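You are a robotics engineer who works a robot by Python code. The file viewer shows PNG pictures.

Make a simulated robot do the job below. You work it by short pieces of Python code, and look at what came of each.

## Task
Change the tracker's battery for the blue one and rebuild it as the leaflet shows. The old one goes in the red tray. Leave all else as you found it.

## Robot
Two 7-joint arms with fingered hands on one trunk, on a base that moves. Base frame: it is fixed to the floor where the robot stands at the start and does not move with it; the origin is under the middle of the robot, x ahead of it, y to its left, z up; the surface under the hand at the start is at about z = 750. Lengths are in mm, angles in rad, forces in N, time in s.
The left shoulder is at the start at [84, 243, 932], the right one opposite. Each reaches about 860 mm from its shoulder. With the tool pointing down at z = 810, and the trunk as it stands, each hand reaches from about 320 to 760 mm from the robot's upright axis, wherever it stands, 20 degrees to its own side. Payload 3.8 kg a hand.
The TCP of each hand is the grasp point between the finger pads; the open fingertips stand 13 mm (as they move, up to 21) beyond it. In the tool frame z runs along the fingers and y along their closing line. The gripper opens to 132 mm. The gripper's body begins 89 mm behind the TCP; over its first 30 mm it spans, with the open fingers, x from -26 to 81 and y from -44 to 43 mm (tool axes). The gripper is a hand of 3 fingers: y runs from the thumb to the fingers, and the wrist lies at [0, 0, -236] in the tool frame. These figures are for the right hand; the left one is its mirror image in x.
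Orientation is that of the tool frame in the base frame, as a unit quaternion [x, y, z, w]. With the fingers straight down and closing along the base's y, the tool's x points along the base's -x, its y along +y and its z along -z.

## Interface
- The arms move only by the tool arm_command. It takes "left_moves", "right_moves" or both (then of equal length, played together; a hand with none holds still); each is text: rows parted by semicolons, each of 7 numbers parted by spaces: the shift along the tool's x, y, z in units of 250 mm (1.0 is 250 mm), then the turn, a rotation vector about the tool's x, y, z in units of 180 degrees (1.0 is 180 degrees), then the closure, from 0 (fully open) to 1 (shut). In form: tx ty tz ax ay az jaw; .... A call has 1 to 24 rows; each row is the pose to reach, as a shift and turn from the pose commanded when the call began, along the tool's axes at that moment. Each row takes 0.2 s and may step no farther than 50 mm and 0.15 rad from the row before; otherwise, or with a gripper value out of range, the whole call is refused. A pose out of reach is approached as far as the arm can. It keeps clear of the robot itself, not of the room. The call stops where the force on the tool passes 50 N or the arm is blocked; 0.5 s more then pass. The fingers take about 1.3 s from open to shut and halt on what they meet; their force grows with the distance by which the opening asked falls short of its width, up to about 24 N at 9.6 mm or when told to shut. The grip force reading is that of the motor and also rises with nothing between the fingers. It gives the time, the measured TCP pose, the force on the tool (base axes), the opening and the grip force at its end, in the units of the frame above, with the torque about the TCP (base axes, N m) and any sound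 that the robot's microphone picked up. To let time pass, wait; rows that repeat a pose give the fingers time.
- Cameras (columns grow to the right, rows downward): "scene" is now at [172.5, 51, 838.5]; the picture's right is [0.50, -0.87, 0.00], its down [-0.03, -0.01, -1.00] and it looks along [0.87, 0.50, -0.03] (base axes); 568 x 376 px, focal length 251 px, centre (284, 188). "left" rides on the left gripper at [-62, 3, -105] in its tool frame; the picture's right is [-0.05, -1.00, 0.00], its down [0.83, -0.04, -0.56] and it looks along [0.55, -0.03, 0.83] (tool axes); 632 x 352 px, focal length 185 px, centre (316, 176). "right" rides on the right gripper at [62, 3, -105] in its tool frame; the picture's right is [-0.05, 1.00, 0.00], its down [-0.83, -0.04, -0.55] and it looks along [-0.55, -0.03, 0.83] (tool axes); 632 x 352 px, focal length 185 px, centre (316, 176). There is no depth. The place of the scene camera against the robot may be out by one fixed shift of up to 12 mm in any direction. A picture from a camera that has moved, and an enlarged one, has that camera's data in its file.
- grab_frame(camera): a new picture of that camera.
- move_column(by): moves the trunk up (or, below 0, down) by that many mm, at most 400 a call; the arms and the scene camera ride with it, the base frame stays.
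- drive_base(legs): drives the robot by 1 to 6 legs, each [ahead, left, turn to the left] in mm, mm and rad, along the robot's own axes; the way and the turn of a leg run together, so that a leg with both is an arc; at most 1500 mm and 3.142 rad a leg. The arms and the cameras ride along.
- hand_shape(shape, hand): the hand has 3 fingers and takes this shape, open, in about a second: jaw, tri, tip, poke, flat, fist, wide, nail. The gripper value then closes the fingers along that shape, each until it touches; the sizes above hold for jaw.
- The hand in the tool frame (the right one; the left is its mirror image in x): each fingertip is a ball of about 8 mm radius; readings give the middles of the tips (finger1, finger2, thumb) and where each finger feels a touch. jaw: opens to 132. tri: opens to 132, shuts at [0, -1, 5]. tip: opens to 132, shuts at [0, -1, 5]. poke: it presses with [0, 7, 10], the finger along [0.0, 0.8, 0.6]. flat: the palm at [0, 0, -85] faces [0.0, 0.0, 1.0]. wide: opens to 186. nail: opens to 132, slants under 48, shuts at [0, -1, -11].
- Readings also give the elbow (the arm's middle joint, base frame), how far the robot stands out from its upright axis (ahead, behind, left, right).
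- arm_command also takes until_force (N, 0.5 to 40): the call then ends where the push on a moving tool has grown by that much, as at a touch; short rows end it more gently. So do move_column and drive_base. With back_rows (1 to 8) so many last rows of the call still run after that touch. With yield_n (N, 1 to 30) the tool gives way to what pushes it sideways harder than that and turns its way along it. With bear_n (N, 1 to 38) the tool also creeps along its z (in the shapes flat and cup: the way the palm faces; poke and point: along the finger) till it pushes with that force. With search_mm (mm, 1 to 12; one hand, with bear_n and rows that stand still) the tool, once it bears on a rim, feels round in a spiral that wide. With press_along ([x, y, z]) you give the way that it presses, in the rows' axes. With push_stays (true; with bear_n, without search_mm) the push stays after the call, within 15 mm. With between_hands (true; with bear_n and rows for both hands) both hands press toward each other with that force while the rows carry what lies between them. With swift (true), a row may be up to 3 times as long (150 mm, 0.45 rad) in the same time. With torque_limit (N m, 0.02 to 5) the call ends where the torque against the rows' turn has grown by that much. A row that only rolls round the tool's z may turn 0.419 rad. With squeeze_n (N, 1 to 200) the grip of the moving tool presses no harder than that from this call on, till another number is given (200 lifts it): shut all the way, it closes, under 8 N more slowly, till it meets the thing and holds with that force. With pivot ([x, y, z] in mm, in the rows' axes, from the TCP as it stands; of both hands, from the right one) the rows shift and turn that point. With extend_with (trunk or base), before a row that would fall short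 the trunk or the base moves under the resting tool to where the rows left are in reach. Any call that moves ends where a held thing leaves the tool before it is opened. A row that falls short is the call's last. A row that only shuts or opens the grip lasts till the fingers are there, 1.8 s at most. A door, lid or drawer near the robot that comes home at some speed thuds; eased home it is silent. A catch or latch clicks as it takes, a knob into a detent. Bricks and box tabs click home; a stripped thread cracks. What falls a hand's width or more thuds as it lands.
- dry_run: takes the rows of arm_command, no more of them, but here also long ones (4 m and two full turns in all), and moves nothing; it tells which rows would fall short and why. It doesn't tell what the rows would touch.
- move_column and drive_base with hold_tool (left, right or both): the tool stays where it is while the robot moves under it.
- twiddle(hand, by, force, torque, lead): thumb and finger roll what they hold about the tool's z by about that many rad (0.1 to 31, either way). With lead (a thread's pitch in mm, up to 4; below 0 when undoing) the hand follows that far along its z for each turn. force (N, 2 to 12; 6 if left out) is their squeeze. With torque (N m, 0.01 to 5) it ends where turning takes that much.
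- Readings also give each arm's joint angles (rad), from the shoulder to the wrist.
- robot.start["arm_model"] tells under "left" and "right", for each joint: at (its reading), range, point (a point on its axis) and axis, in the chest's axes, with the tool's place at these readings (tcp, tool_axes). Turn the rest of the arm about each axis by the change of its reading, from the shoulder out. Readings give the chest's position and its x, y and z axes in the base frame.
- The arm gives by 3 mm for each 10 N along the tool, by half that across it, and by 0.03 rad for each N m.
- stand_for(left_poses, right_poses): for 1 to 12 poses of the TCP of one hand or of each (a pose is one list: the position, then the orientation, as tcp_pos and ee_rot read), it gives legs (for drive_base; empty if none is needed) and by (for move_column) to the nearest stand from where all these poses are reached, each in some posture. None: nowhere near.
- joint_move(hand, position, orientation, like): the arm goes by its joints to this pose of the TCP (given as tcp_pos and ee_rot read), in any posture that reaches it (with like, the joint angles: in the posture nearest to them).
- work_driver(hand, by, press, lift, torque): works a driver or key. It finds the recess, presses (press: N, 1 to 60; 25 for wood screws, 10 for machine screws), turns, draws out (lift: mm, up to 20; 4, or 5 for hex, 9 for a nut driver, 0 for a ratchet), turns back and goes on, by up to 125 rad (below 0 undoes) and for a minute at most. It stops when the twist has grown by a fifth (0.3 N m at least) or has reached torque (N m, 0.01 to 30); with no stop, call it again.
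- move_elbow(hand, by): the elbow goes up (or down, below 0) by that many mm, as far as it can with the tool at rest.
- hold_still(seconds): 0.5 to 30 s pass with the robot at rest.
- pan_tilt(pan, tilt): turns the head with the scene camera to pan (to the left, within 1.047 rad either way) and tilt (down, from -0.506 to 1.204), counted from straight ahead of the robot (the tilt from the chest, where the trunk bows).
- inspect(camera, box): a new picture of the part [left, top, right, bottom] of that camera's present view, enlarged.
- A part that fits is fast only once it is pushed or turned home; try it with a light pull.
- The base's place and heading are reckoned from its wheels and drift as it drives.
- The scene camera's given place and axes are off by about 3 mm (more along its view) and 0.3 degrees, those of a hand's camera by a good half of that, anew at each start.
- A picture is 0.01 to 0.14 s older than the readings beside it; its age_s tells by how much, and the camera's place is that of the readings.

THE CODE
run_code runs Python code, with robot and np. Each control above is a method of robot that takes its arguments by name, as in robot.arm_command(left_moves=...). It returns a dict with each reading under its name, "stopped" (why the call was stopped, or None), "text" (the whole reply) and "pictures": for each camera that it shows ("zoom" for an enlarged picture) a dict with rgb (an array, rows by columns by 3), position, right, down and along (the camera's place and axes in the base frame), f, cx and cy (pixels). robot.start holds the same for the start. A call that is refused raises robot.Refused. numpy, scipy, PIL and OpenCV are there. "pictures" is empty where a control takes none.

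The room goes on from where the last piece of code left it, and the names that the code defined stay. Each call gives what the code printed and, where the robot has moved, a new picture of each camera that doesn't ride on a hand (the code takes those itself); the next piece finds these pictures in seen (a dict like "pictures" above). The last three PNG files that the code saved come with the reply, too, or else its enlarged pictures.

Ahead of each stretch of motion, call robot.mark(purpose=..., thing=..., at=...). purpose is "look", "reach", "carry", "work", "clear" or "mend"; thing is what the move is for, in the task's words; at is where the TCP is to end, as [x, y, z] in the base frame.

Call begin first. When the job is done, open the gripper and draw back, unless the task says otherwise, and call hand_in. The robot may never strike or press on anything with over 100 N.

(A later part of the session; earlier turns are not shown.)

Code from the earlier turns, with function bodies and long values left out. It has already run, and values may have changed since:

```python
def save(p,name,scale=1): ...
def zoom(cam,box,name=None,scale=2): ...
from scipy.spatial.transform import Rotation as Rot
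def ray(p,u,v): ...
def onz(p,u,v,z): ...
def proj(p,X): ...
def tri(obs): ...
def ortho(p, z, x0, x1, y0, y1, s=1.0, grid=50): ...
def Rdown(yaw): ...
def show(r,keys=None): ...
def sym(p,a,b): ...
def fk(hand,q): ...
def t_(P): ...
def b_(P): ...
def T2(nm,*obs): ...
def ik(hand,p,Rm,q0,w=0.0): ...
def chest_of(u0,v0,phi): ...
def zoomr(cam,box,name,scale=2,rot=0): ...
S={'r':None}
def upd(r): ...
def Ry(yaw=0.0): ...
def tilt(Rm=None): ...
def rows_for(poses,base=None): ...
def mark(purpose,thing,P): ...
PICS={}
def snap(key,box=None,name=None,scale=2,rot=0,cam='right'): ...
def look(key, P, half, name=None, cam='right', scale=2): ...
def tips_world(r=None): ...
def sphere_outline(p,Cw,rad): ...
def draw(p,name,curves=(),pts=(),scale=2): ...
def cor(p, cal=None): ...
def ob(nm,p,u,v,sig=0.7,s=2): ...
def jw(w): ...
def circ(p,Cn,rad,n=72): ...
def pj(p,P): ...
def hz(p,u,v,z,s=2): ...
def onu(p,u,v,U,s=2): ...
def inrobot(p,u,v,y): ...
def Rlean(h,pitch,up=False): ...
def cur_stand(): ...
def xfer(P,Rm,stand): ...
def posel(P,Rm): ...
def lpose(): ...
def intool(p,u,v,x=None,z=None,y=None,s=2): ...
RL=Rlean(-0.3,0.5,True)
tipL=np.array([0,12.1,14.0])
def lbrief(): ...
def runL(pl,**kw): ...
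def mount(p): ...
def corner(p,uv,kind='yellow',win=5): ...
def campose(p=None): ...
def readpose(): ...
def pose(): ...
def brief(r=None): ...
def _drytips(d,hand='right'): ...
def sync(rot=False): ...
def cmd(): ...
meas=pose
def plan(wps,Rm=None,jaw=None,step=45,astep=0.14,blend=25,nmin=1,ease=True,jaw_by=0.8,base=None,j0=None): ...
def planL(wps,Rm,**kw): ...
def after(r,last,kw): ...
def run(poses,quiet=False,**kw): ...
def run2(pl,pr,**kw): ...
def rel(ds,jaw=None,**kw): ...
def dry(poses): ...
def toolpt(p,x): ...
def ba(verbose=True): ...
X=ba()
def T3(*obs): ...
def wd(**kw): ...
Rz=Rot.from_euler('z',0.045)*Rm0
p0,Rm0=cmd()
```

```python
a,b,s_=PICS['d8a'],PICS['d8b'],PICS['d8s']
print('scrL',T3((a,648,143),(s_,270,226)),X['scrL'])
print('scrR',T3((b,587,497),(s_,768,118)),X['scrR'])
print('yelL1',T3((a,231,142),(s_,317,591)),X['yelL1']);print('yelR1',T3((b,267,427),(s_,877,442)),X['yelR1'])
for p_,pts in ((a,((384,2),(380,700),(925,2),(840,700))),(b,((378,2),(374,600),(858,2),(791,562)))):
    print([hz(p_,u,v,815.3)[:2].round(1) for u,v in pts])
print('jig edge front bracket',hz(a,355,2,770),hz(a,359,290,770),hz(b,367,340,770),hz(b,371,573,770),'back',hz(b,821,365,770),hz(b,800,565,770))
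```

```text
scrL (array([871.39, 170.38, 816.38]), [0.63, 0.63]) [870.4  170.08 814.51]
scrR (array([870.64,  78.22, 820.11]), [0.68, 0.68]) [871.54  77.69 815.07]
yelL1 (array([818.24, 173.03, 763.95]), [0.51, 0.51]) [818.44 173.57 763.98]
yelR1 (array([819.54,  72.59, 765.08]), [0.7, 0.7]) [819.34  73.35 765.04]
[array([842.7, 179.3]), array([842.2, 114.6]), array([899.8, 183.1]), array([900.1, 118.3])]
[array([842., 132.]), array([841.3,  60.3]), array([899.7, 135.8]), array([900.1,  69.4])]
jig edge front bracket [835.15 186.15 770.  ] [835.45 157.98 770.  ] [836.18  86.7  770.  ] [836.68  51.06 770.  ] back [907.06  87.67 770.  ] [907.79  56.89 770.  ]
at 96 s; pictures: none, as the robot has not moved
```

```python
p0,Rm0=cmd();Rz=Rot.from_euler('z',0.015)*Rm0
run([(p0+[0.8,-0.3,0.3],Rz,1.0),(p0+[1.6,-0.5,0],Rz,1.0),(p0+[1.6,-0.5,-2],Rz,1.0),(p0+[1.3,-0.5,-4],Rz,1.0),(p0+[1.1,-0.5,-5.5],Rz,1.0)],until_force=5)
look('d9z',[871.5,77.7,818],22,'b.png');snap('d9s',[88,180,212,262],'c.png',cam='scene')
```

```text
t 97.9 P [873.12  79.54 970.56] (read [873.1   81.04 971.  ] ) rot [ -3.  -4. 127.] F [-0.3  0.1 -1.1] T [-0.01  0.11  0.04] w 37.6 gf 24.2
    right_fingertips: [[12.3, 25.6, 4.9], [-11.8, 26.7, 4.1], [-0.5, -26.4, 3.0]]
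    right_touch: [[11.1, 21.2, 4.9], [-12.7, 21.1, 5.1], [-0.1, -20.7, 3.6]]
    right_joint angles: [1.789, 1.021, -1.304, 1.079, 1.674, -1.613, 0.7]
    stopped in row 5 (right hand): the force on the tool changed by as much as was asked; the commanded pose now lies on the row's line, as far along as the tool got
    cmd [872.88  78.79 969.46] meas-cmd [0.24 0.75 1.1 ]
at 98 s; pictures: scene, b.png, c.png
```

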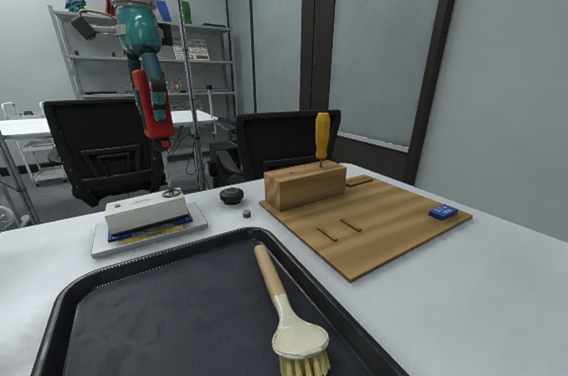

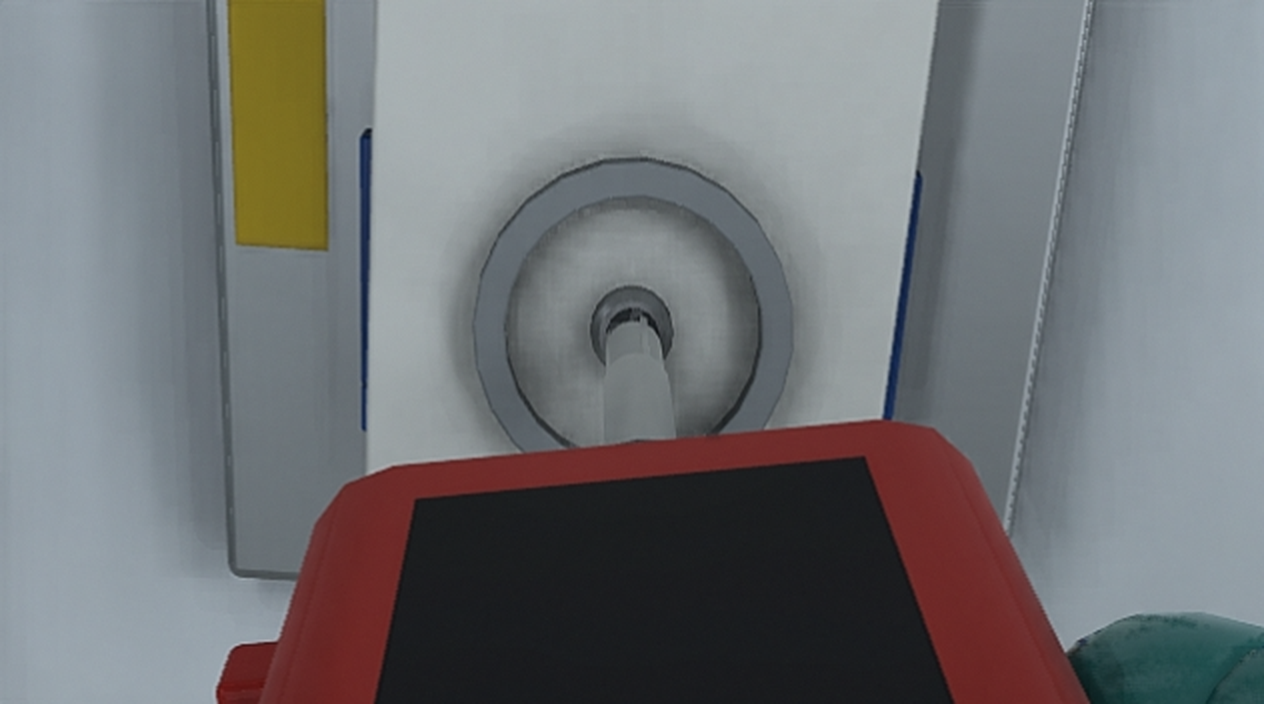

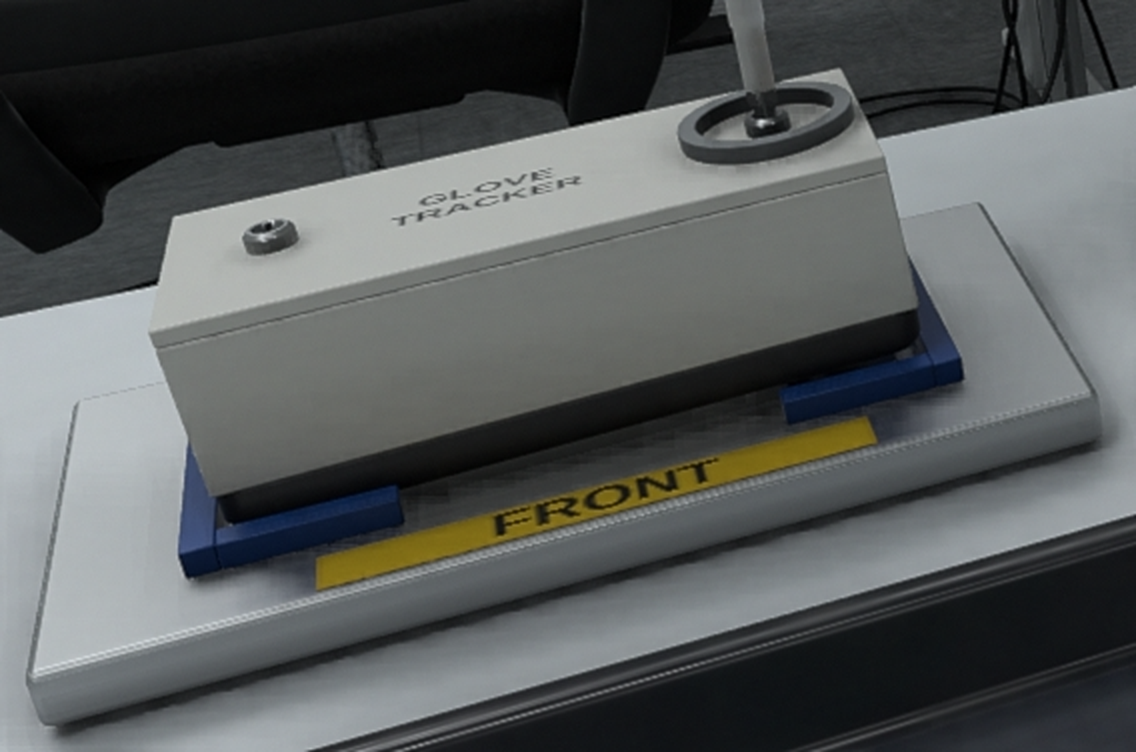

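```python
s0,s1_=PICS['s1s'],PICS['d9s']
for nm,a0,a1,U in (('topFL',(116,417),(149,334),841.2),('botFL',(178,611),(212,497),841.2),('topFR',(981,236),(884,156),842.8),('botFR',(1008,408),(917,308),842.8),('topBL',(132,274),(174,215),899.2),('topBR',(921,124),(840,69),900.8),('brFL',(136,667),(178,552),835),('brFR',(1056,435),(961,357),836.8)):
    print(nm,onu(s0,*a0,U),onu(s1_,*a1,U))
look('d9r',[850,60,772],12,'a.png',cam='scene');look('d9l',[850,188,772],12,'b.png',cam='scene');snap('d9L',None,'c.png',cam='left')
```

```text
topFL [841.2  188.82 810.08] [841.2  190.1  812.23]
botFL [841.2  188.61 774.02] [841.2  188.31 776.33]
topFR [842.8   58.54 810.24] [842.8   60.21 817.98]
botFR [842.8   58.72 775.  ] [842.8   58.62 781.4 ]
topBL [899.2  189.73 810.13] [899.2  189.49 811.25]
topBR [900.8   59.36 810.51] [900.8   59.93 816.33]
brFL [835.   195.12 769.14] [835.   194.89 769.85]
brFR [836.8   51.96 770.37] [836.8   52.09 770.44]
at 98 s; pictures: a.png, b.png, c.png
```

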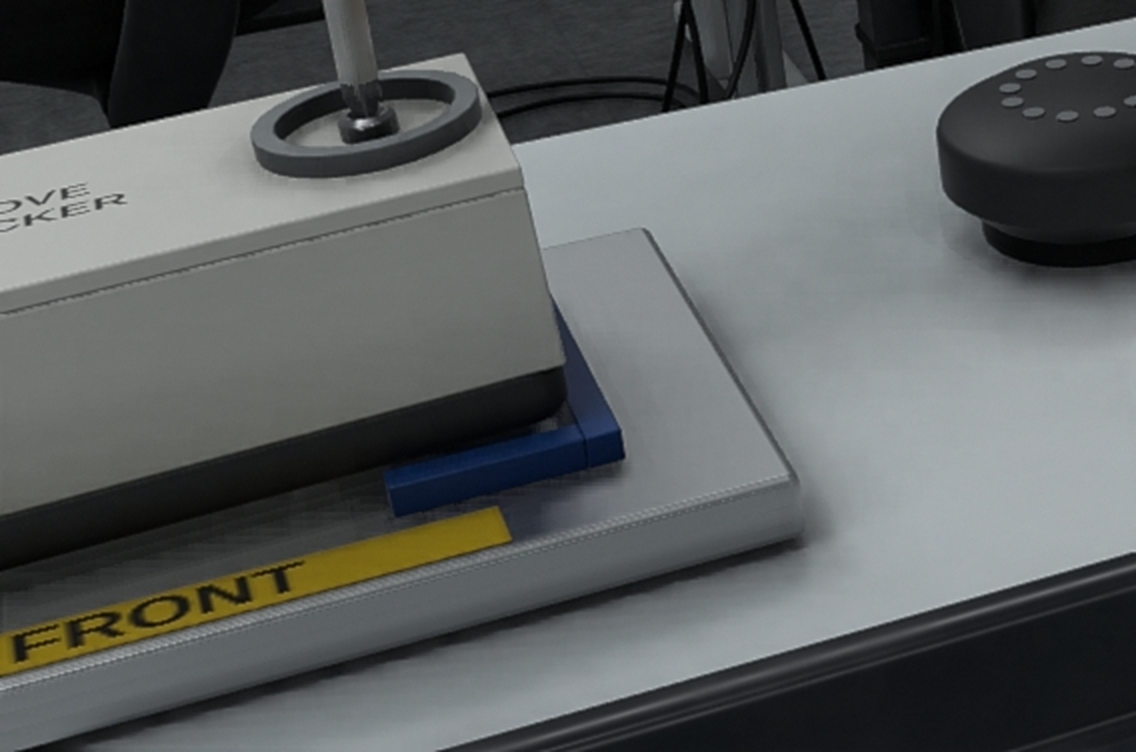

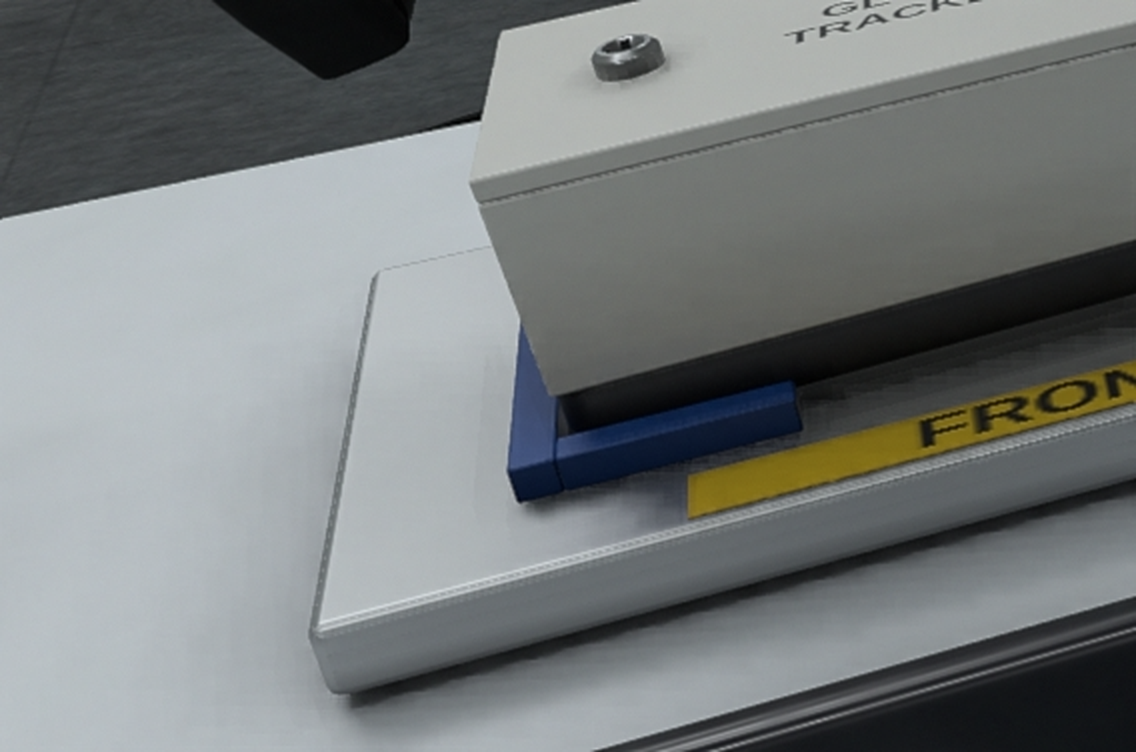

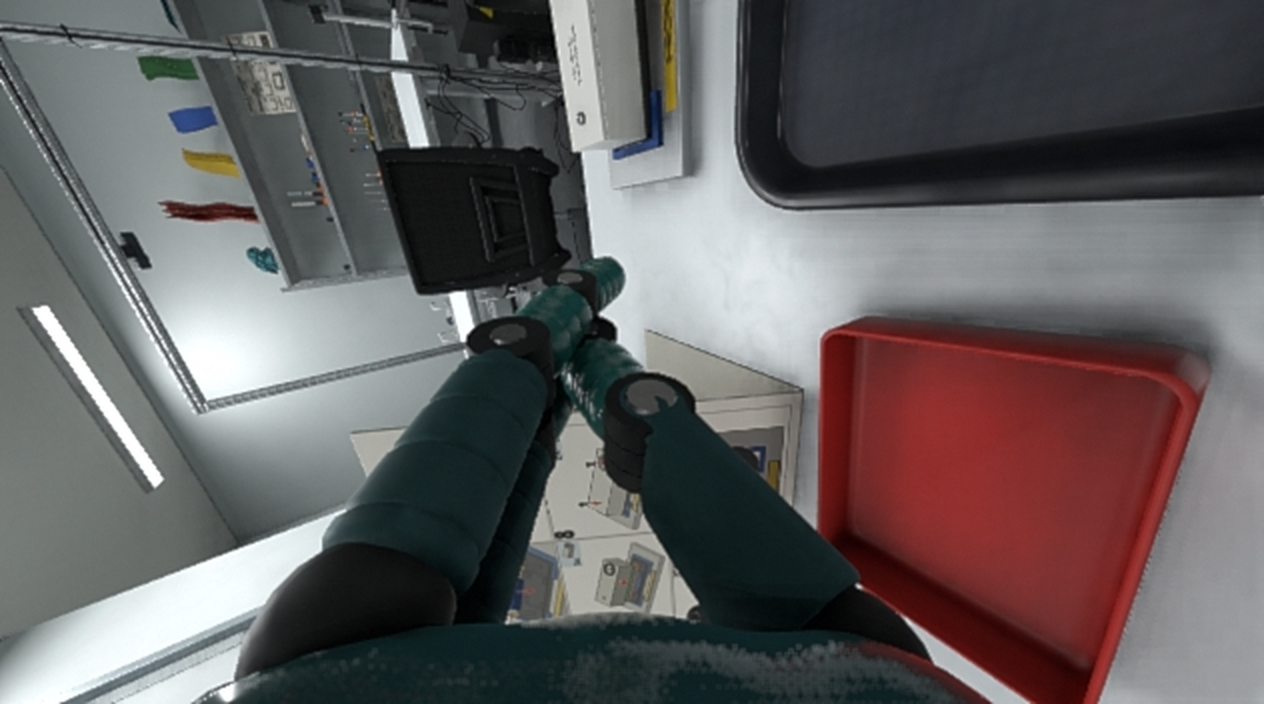

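```python
p0,Rm0=cmd()
run([(p0+[-0.8,0.3,2.0],Rm0,1.0),(p0+[-1,2.2,2.4],Rm0,1.0),(p0+[-1,2.6,1],Rm0,1.0),(p0+[-1,2.2,-1.5],Rm0,1.0),(p0+[-1,1.0,-3.5],Rm0,1.0),(p0+[-1,0.2,-4.8],Rm0,1.0)],until_force=7)
look('d9z',[871.5,77.7,818],22,'b.png');snap('d9s',[88,180,212,262],'c.png',cam='scene')
```

```text
t 99.8 P [871.84  79.74 971.8 ] (read [872.72  80.32 971.5 ] ) rot [  2.  -9. 125.] F [-0.3 -0.1 -0.1] T [0.01 0.03 0.  ] w 37.6 gf 23.9
    right_fingertips: [[12.3, 25.6, 4.9], [-11.8, 26.7, 4.1], [-0.5, -26.4, 3.0]]
    right_touch: [[11.4, 20.9, 5.3], [-12.0, 21.9, 5.5], [0.0, -21.0, 3.2]]
    right_joint angles: [1.785, 1.03, -1.297, 1.096, 1.67, -1.611, 0.709]
    stopped in row 6 (right hand): the force on the tool changed by as much as was asked; the commanded pose now lies on the row's line, as far along as the tool got
    cmd [871.87  81.02 968.13] meas-cmd [-0.03 -1.28  3.67]
at 100 s; pictures: scene, b.png, c.png
```

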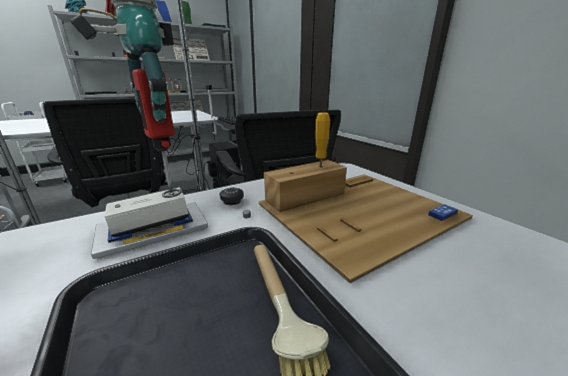

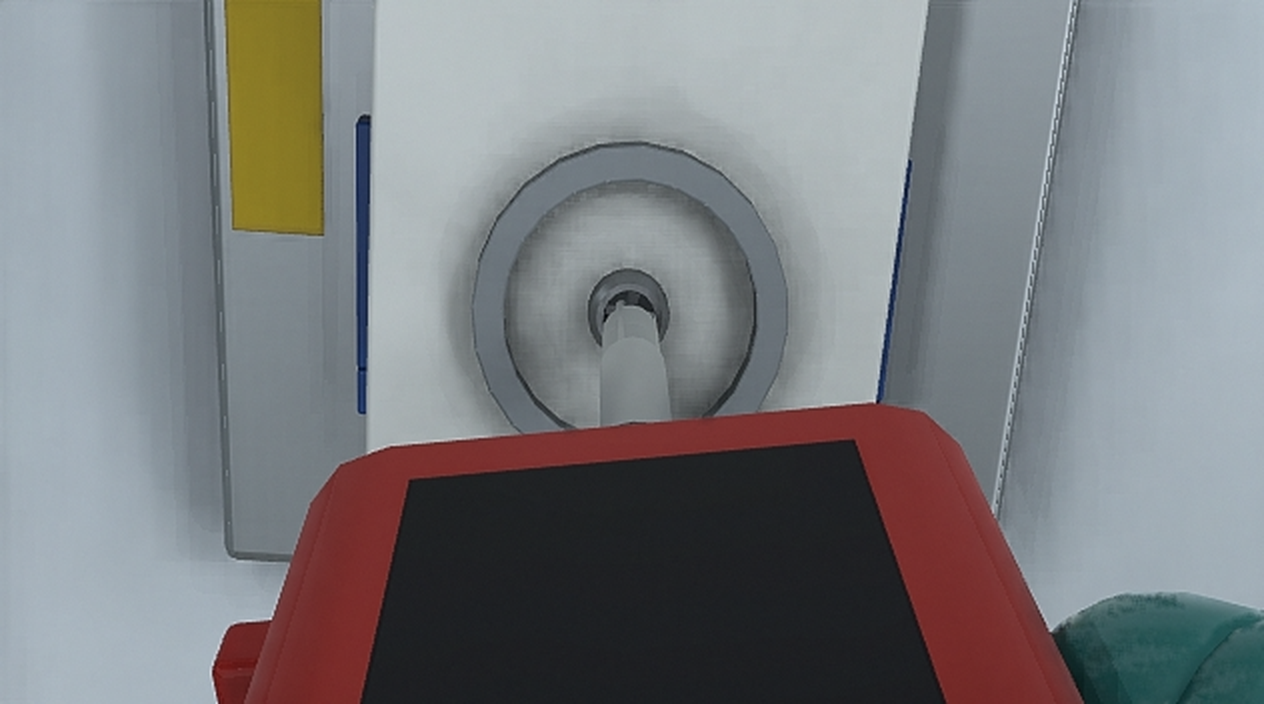

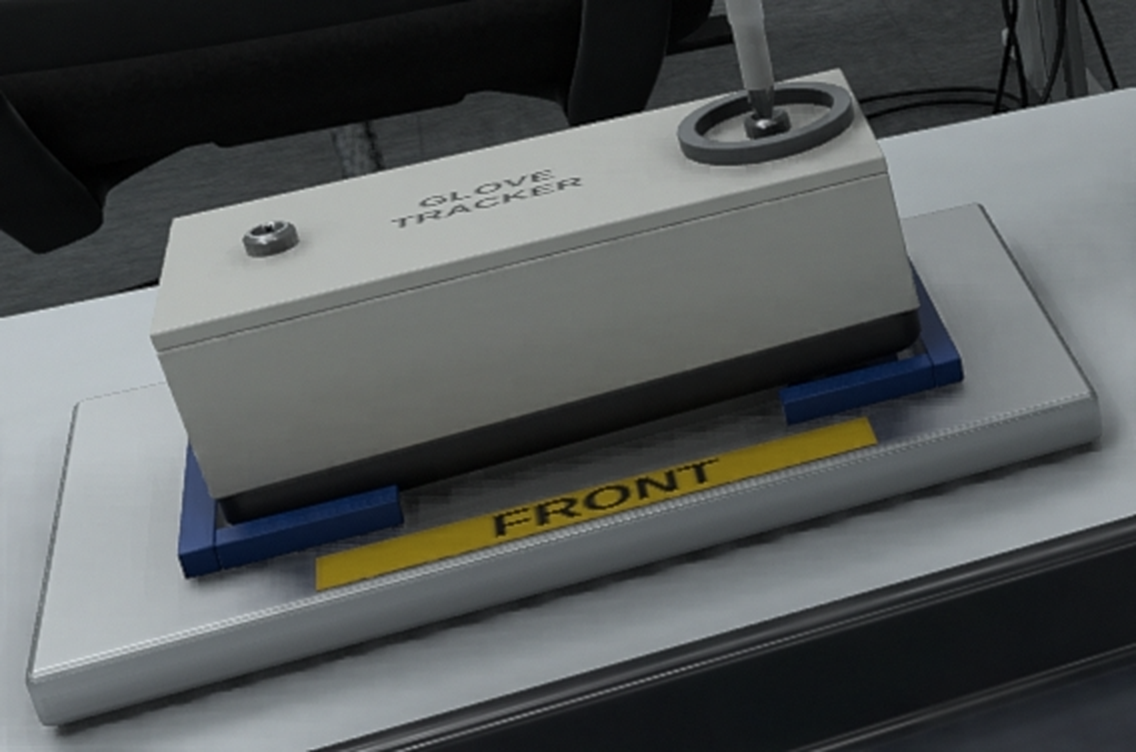

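```python
mark('mend','electric driver, out of the screw',cmd()[0]+[0,0,9])
rel([[0,-1,3],[0,-1.5,5.5],[0,-1.5,8]])
snap('d10s',[88,180,212,262],'c.png',cam='scene')
```

```text
t 100.9 P [871.12  78.65 976.7 ] (read [871.76  79.19 977.2 ] ) rot [ -0.  -8. 124.] F [ 0.1 -0.8 -3. ] T [ 0.01 -0.06  0.  ] w 37.6 gf 23.8
    right_fingertips: [[12.3, 25.6, 4.9], [-11.8, 26.7, 4.1], [-0.5, -26.4, 3.0]]
    right_touch: [[10.9, 21.3, 5.1], [-12.3, 21.6, 4.9], [-0.8, -21.5, 2.9]]
    right_joint angles: [1.792, 1.033, -1.293, 1.1, 1.672, -1.62, 0.712]
    cmd [871.87  79.52 976.13] meas-cmd [-0.75 -0.87  0.57]
at 101 s; pictures: scene, c.png
```

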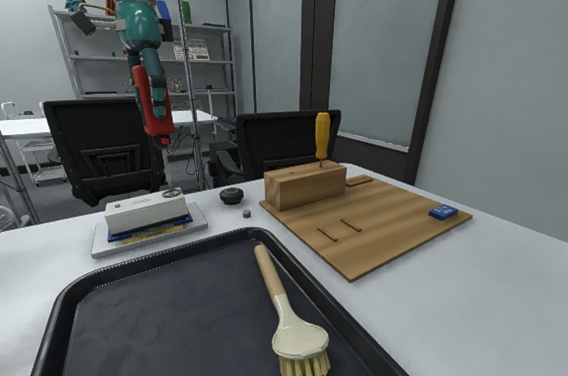

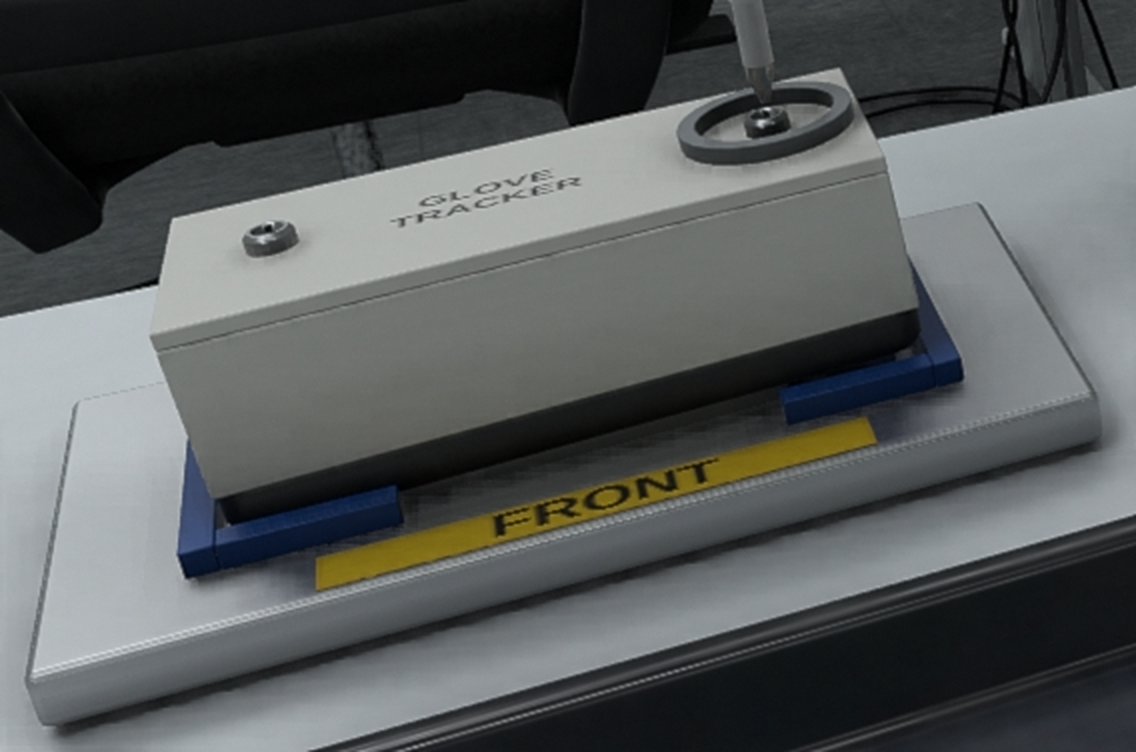

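```python
robot.mark(purpose='mend',thing='tracker, slid back into its jig',at=[float(x) for x in b_([848,137,815])])
PL1=np.array([864,131,829])-RL.apply(tipL)
pl=planL([PL1+[-45,14,28],PL1],RL,step=40,nmin=7)
RD2=Ry(-0.03)
pr=plan([[872,78,988]],RD2,1.0,nmin=len(pl))
run2(pl,pr)
p0,Rl0=lpose();pa=[float(x) for x in Rl0.inv().apply([0,0,-1])]
r=runL([(p0+[0,0,-3],Rl0,0),(p0+[0,0,-6],Rl0,0),(p0+[0,0,-6],Rl0,0),(p0+[0,1.5,-6],Rl0,0),(p0+[0,3,-6],Rl0,0),(p0+[0,4.5,-6],Rl0,0),(p0+[0,5.5,-6],Rl0,0),(p0+[0,5.5,-6],Rl0,0)],bear_n=6,press_along=pa)
print([l for l in r['text'].split('\n') if l.startswith(('heard','stopped'))])
snap('l12',[200,20,420,200],'a.png',cam='left');snap('d11s',[88,180,212,262],'c.png',cam='scene')
```

```text
t 102.8 L [846.78 134.48 825.9 ] tips [[858.9, 118.1, 827.1], [868.9, 139.9, 831.2], [858.5, 131.8, 845.7]] F [-0.1  0.8  0.1] q [1.442, 0.108, -1.278, 1.075, 0.169, -0.644, 1.147] touch None stop None chest [144.3, 200.1, 1143.7] head [-0.899, 0.401]
t 102.8 P [872.16  77.32 986.89] (read [872.15  77.12 986.6 ] ) rot [  3.   1. -28.] F [-0.   0.2 -3.2] T [-0.03 -0.03  0.03] w 37.6 gf 23.9
    right_fingertips: [[12.3, 25.6, 4.9], [-11.8, 26.7, 4.1], [-0.5, -26.4, 3.0]]
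    right_touch: [[11.0, 21.6, 5.2], [-12.1, 22.4, 4.9], [-0.8, -21.2, 3.5]]
    right_joint angles: [1.812, 1.033, -1.286, 1.075, 1.681, -1.649, 0.85]
    cmd [872.  78. 988.] meas-cmd [ 0.16 -0.68 -1.11]
t 104.9 L [848.27 137.87 812.9 ] tips [[863.3, 120.0, 816.8], [870.7, 143.5, 817.7], [858.5, 134.7, 847.3]] F [-0.2 -1.2  4.8] q [1.415, 0.101, -1.274, 1.045, 0.134, -0.611, 1.152] touch [[-12.1, 6.6, 17.9], [12.4, 7.8, 18.3], None] stop None chest [143.9, 200.1, 1143.7] head [-0.899, 0.401]
[]
at 105 s; pictures: scene, a.png, c.png
```

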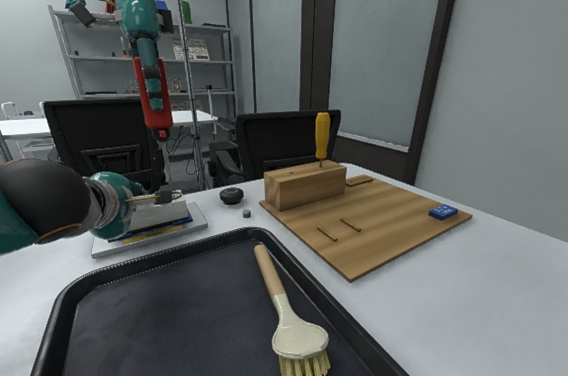

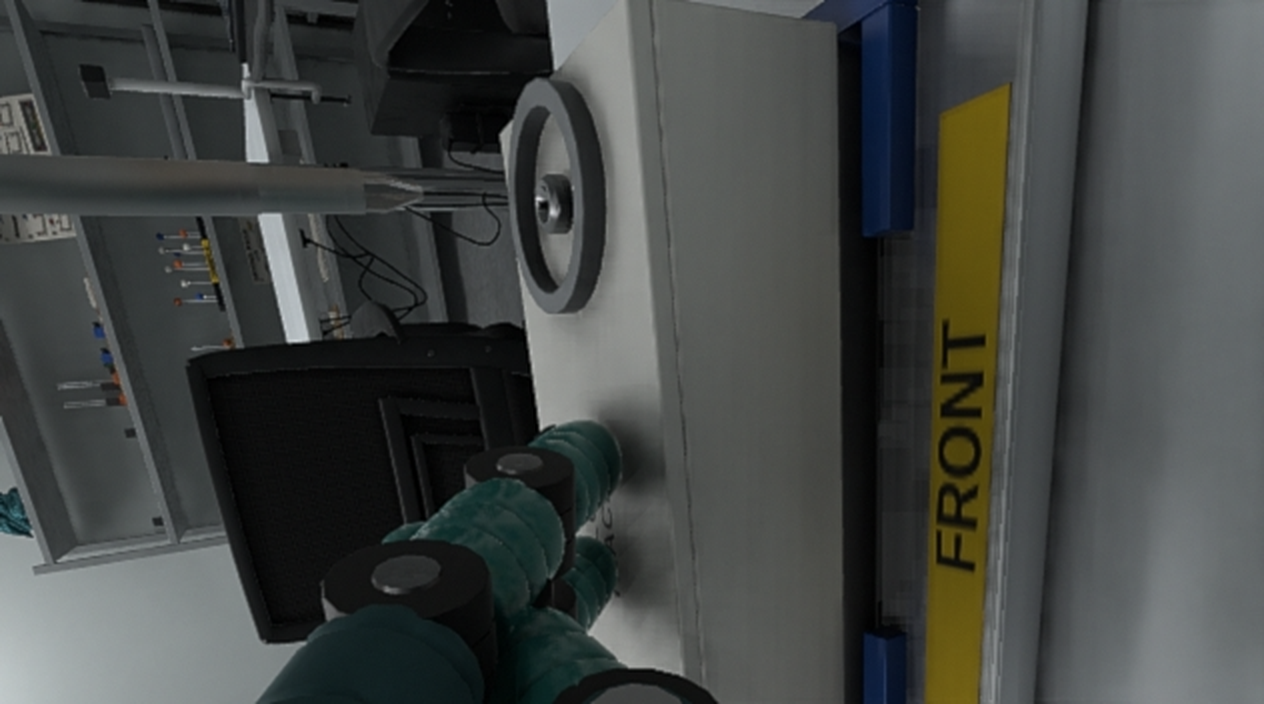

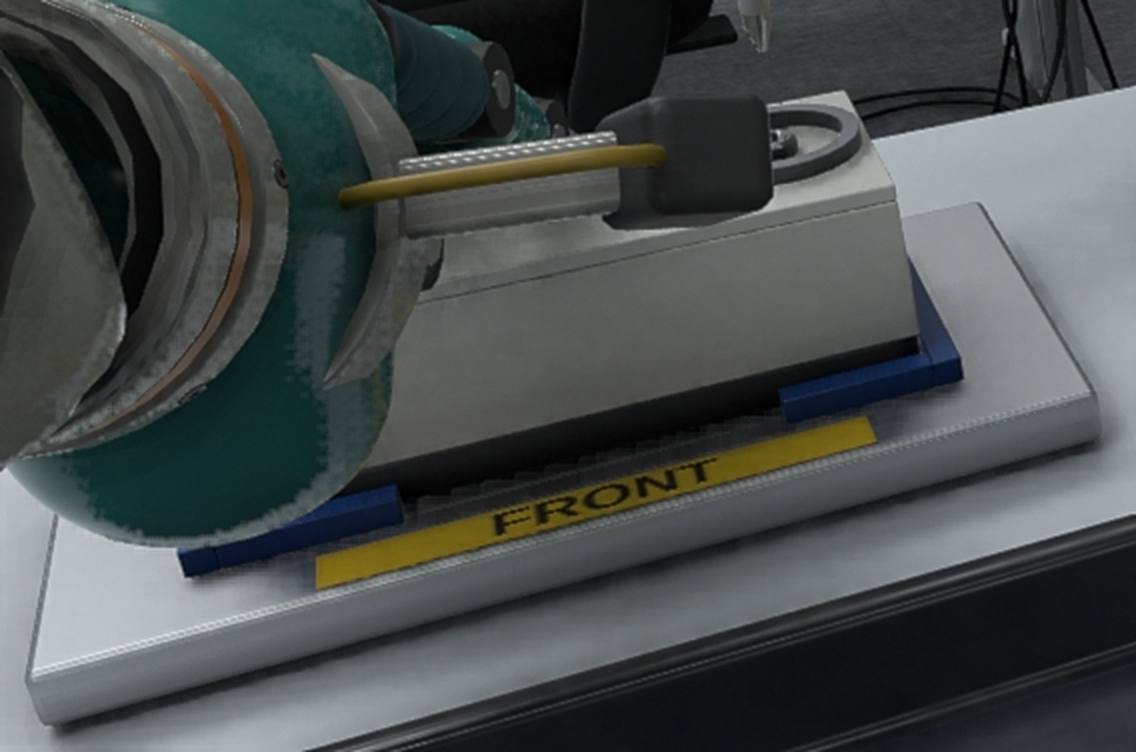

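```python
print(S['r']['left_fingertips'])
print(T3((PICS['d0s'],565,593),(PICS['d0z'],540,268)))
print('bar from the side',[onu(PICS['d0s'],565,593,U) for U in (794,)])
def onv(p,u,v,V,s=2):
    o,d=ray(cor(p),u/s,v/s);o=t_(o);d=t_(d);return o+d*(V-o[1])/d[1]
print([onv(PICS['h2c'],u,v,-167).round(1) for u,v in ((372,436),(364,510),(497,470),(712,460),(768,422),(768,495))])
P,Rm=meas();bar=P+Rm.apply([1,-32,46]);print(bar)
look('b1s',bar,20,'a.png',cam='scene');look('b1r',bar,20,'b.png');snap('b1l',None,'c.png',cam='left')
```

```text
[[-12.6, 12.8, 15.4], [12.0, 13.7, 15.1], [0.0, 35.3, -7.0]]
(array([ 796.86, -171.63,  870.67]), [0.15, 0.15])
bar from the side [array([ 794.  , -169.87,  871.73])]
[array([ 797. , -167. ,  866.2]), array([ 797.5, -167. ,  874.3]), array([ 814. , -167. ,  870.3]), array([ 841.7, -167. ,  869.7]), array([ 848.8, -167. ,  865.6]), array([ 849. , -167. ,  873.6])]
[839.88  79.35 940.86]
at 105 s; pictures: a.png, b.png, c.png
```

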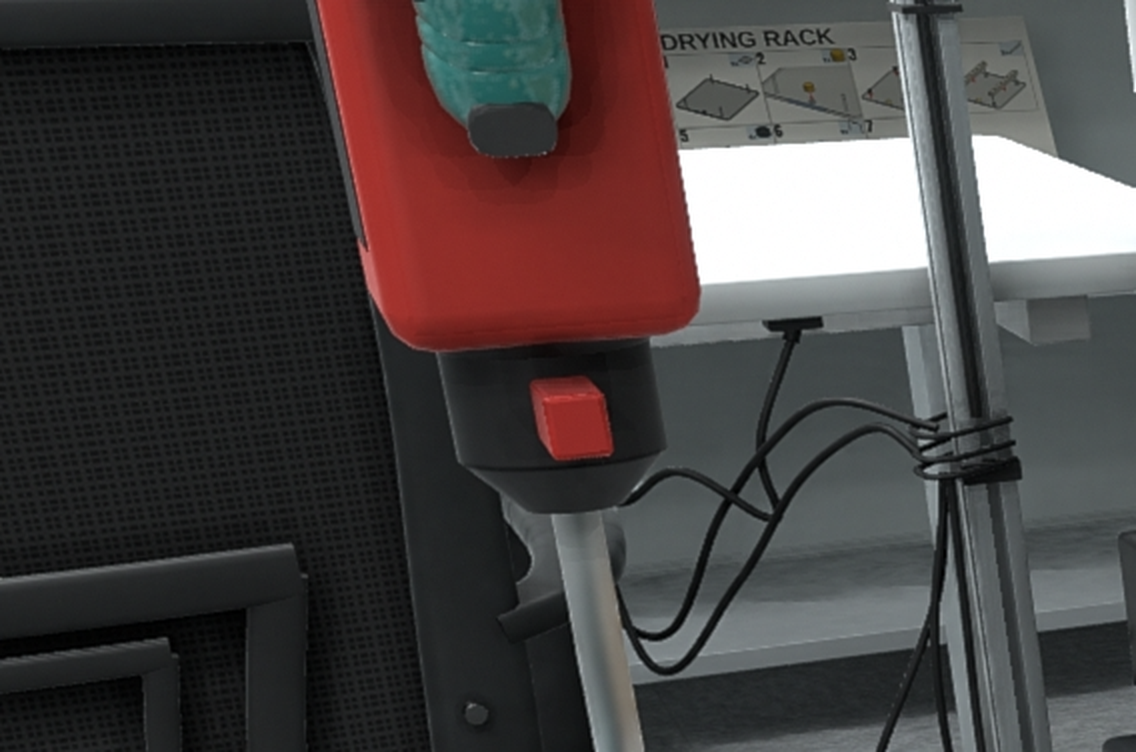

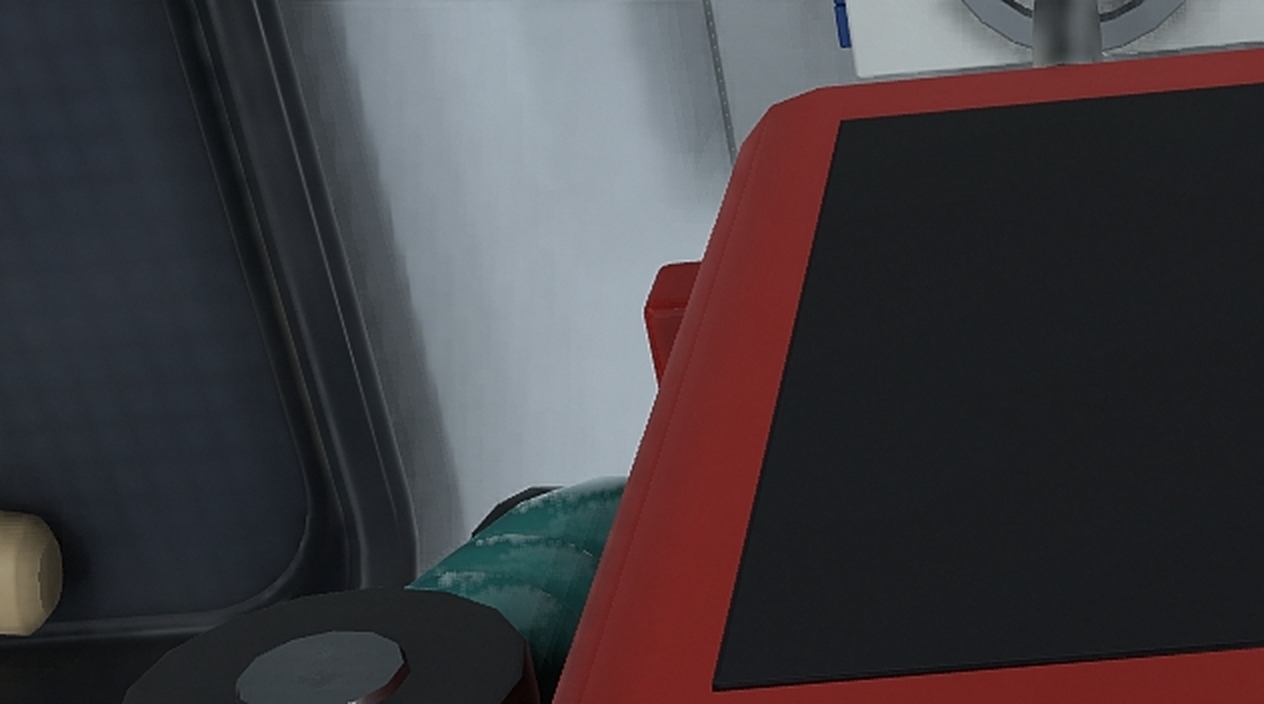

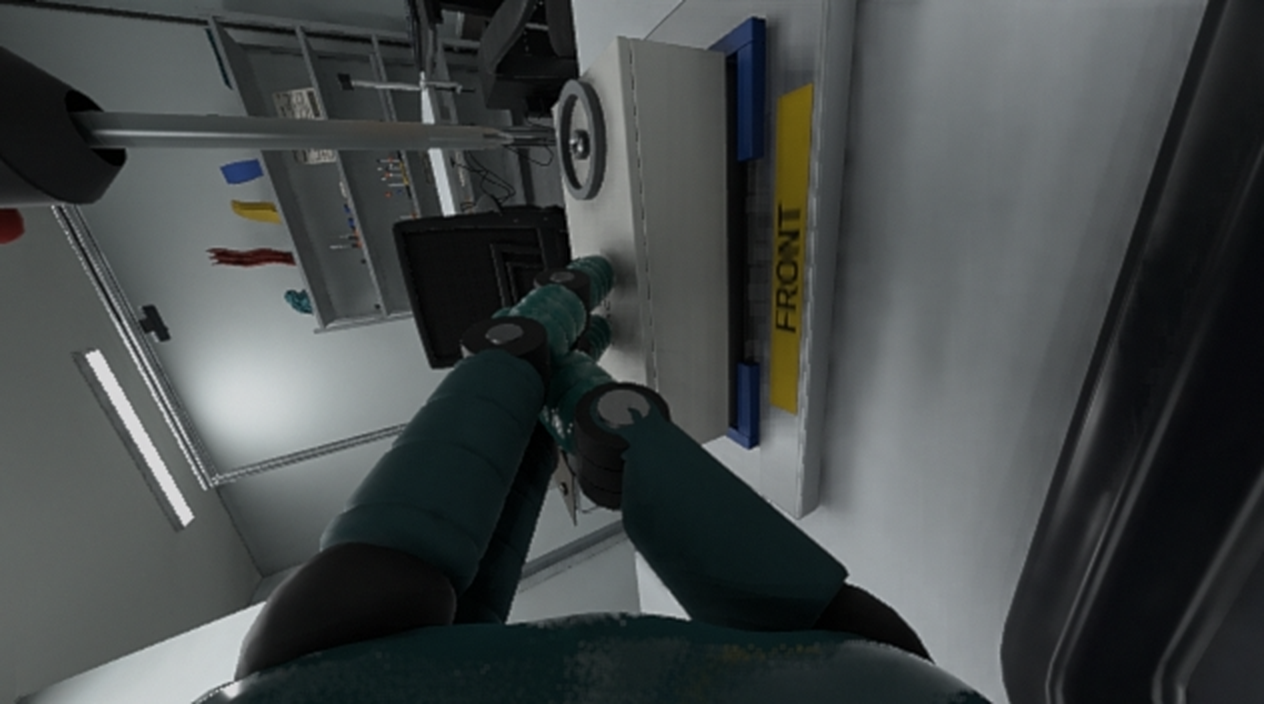

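```python
bar=onu(PICS['b1s'],577,426,841.7);print(bar)
f2=np.array(S['r']['left_fingertips'][1])
PLb=bar+[-8-9,0,0.5]-RL.apply(f2)
robot.mark(purpose='reach',thing="electric driver's direction bar",at=[float(x) for x in b_(PLb)])
p0,Rl0=lpose()
pl=planL([p0+[-12,0,22],[790,100,900],PLb+[-12,0,0],PLb],RL,step=36,nmin=7)
print(robot.dry_run(left_moves=rows_for(pl,lpose()))['text'])
runL(pl)
look('b2r',bar,30,'b.png');snap('b2l',[220,60,380,180],'c.png',cam='left')
```

```text
[841.7   77.47 938.84]
every row is in reach
left fingertips at the last pose, as now bent (base frame): [[744.0, 341.0, 936.0], [742.0, 365.0, 936.0], [734.0, 352.0, 966.0]]
t 106.8 L [799.64  72.75 933.9 ] tips [[812.9, 56.0, 936.3], [820.8, 78.8, 936.8], [809.9, 69.6, 968.2]] F [ 0.1 -0.9  0.5] q [1.567, 0.11, -1.199, 1.393, 0.272, -1.012, 1.133] touch None stop None chest [144.2, 200.4, 1143.6] head [-0.899, 0.401]
at 107 s; pictures: scene, b.png, c.png
```

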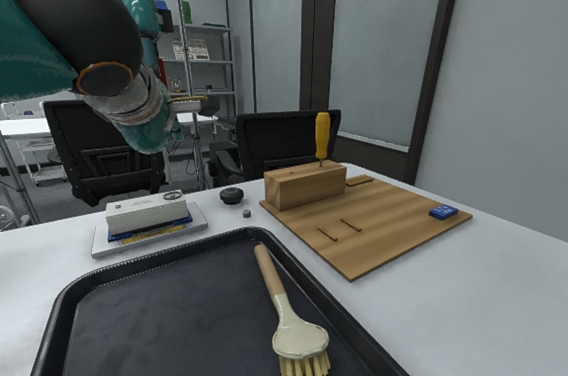

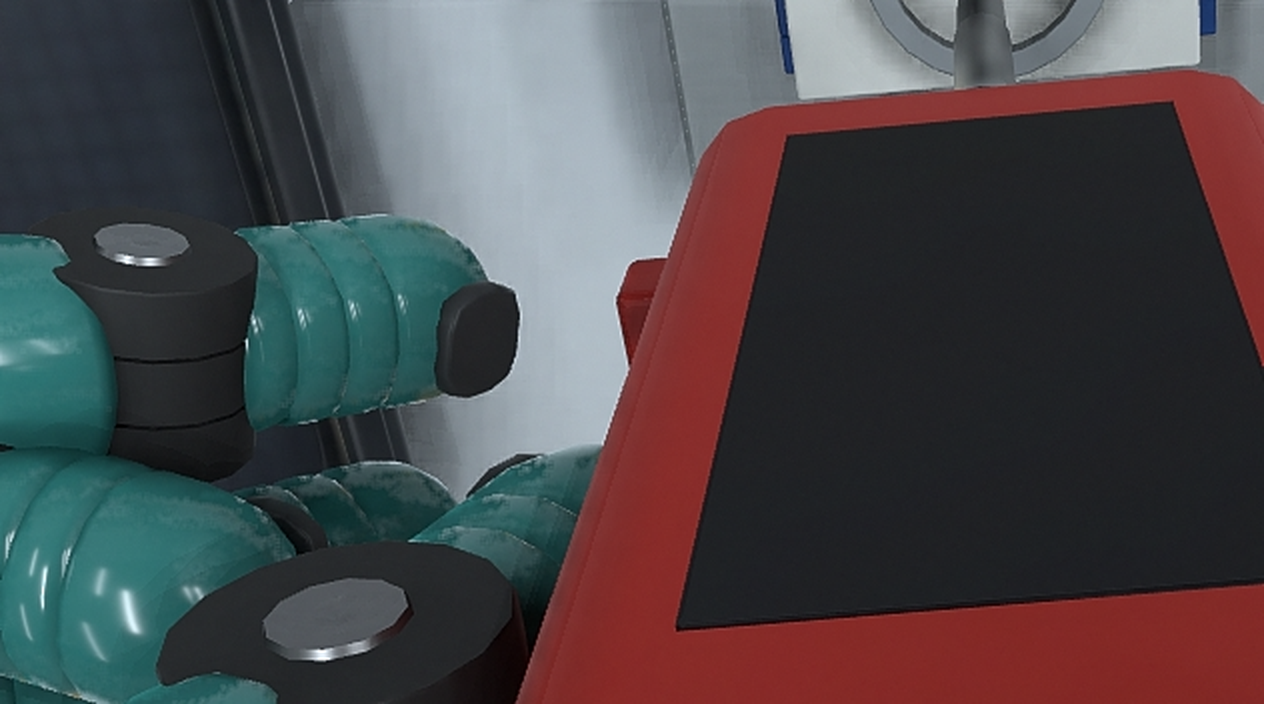

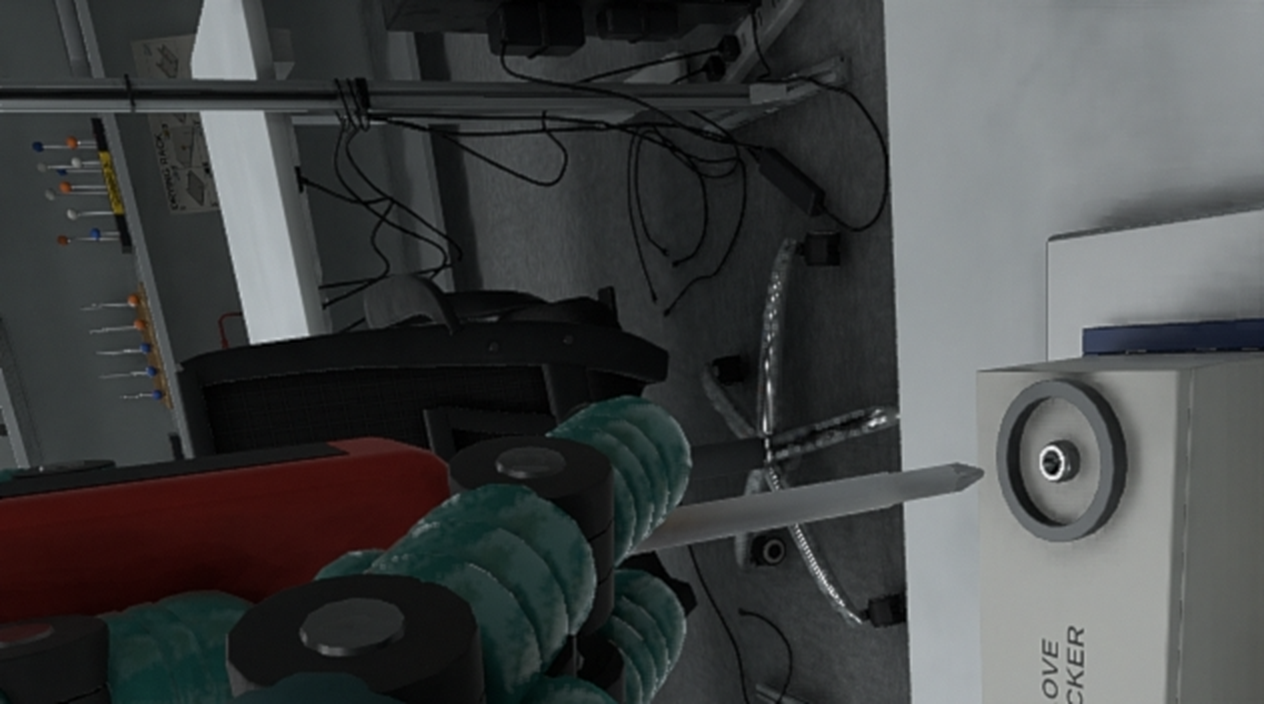

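```python
p0,Rl0=lpose()
robot.mark(purpose='work',thing="electric driver's direction bar",at=[float(x) for x in b_(p0+[19,-1,1])])
r=runL([(p0+[d,-1,0.5],Rl0,0) for d in (5,9,12,15,18,20.5)],until_force=7)
print([l for l in r['text'].split('\n') if l.startswith(('heard','stopped'))]);brief()
look('b3r',bar+[25,0,0],34,'b.png')
```

```text
t 108.5 L [822.59  72.1  932.2 ] tips [[837.8, 55.4, 935.5], [842.4, 78.8, 934.5], [832.9, 68.9, 966.5]] F [-0.7 -0.7  0. ] q [1.588, 0.077, -1.187, 1.283, 0.297, -0.946, 1.098] touch [None, [17.2, 14.0, 23.1], None] stop None chest [144.3, 200.3, 1143.6] head [-0.899, 0.401]
['heard: click']
t 108.5 P [872.37  76.77 987.2 ] (read [872.6   77.16 986.5 ] ) rot [  4.  -1. -30.] F [ 0.7 -0.4 -4. ] T [ 0.02 -0.07  0.  ] w 37.6 gf 24.3
    right_fingertips: [[12.3, 25.6, 4.9], [-11.8, 26.7, 4.1], [-0.5, -26.4, 3.0]]
    right_touch: [[11.4, 20.9, 4.4], [-11.8, 21.6, 4.7], [-0.2, -21.2, 3.0]]
    right_joint angles: [1.812, 1.033, -1.286, 1.077, 1.679, -1.646, 0.85]
    heard: click
at 108 s; pictures: scene, b.png
```

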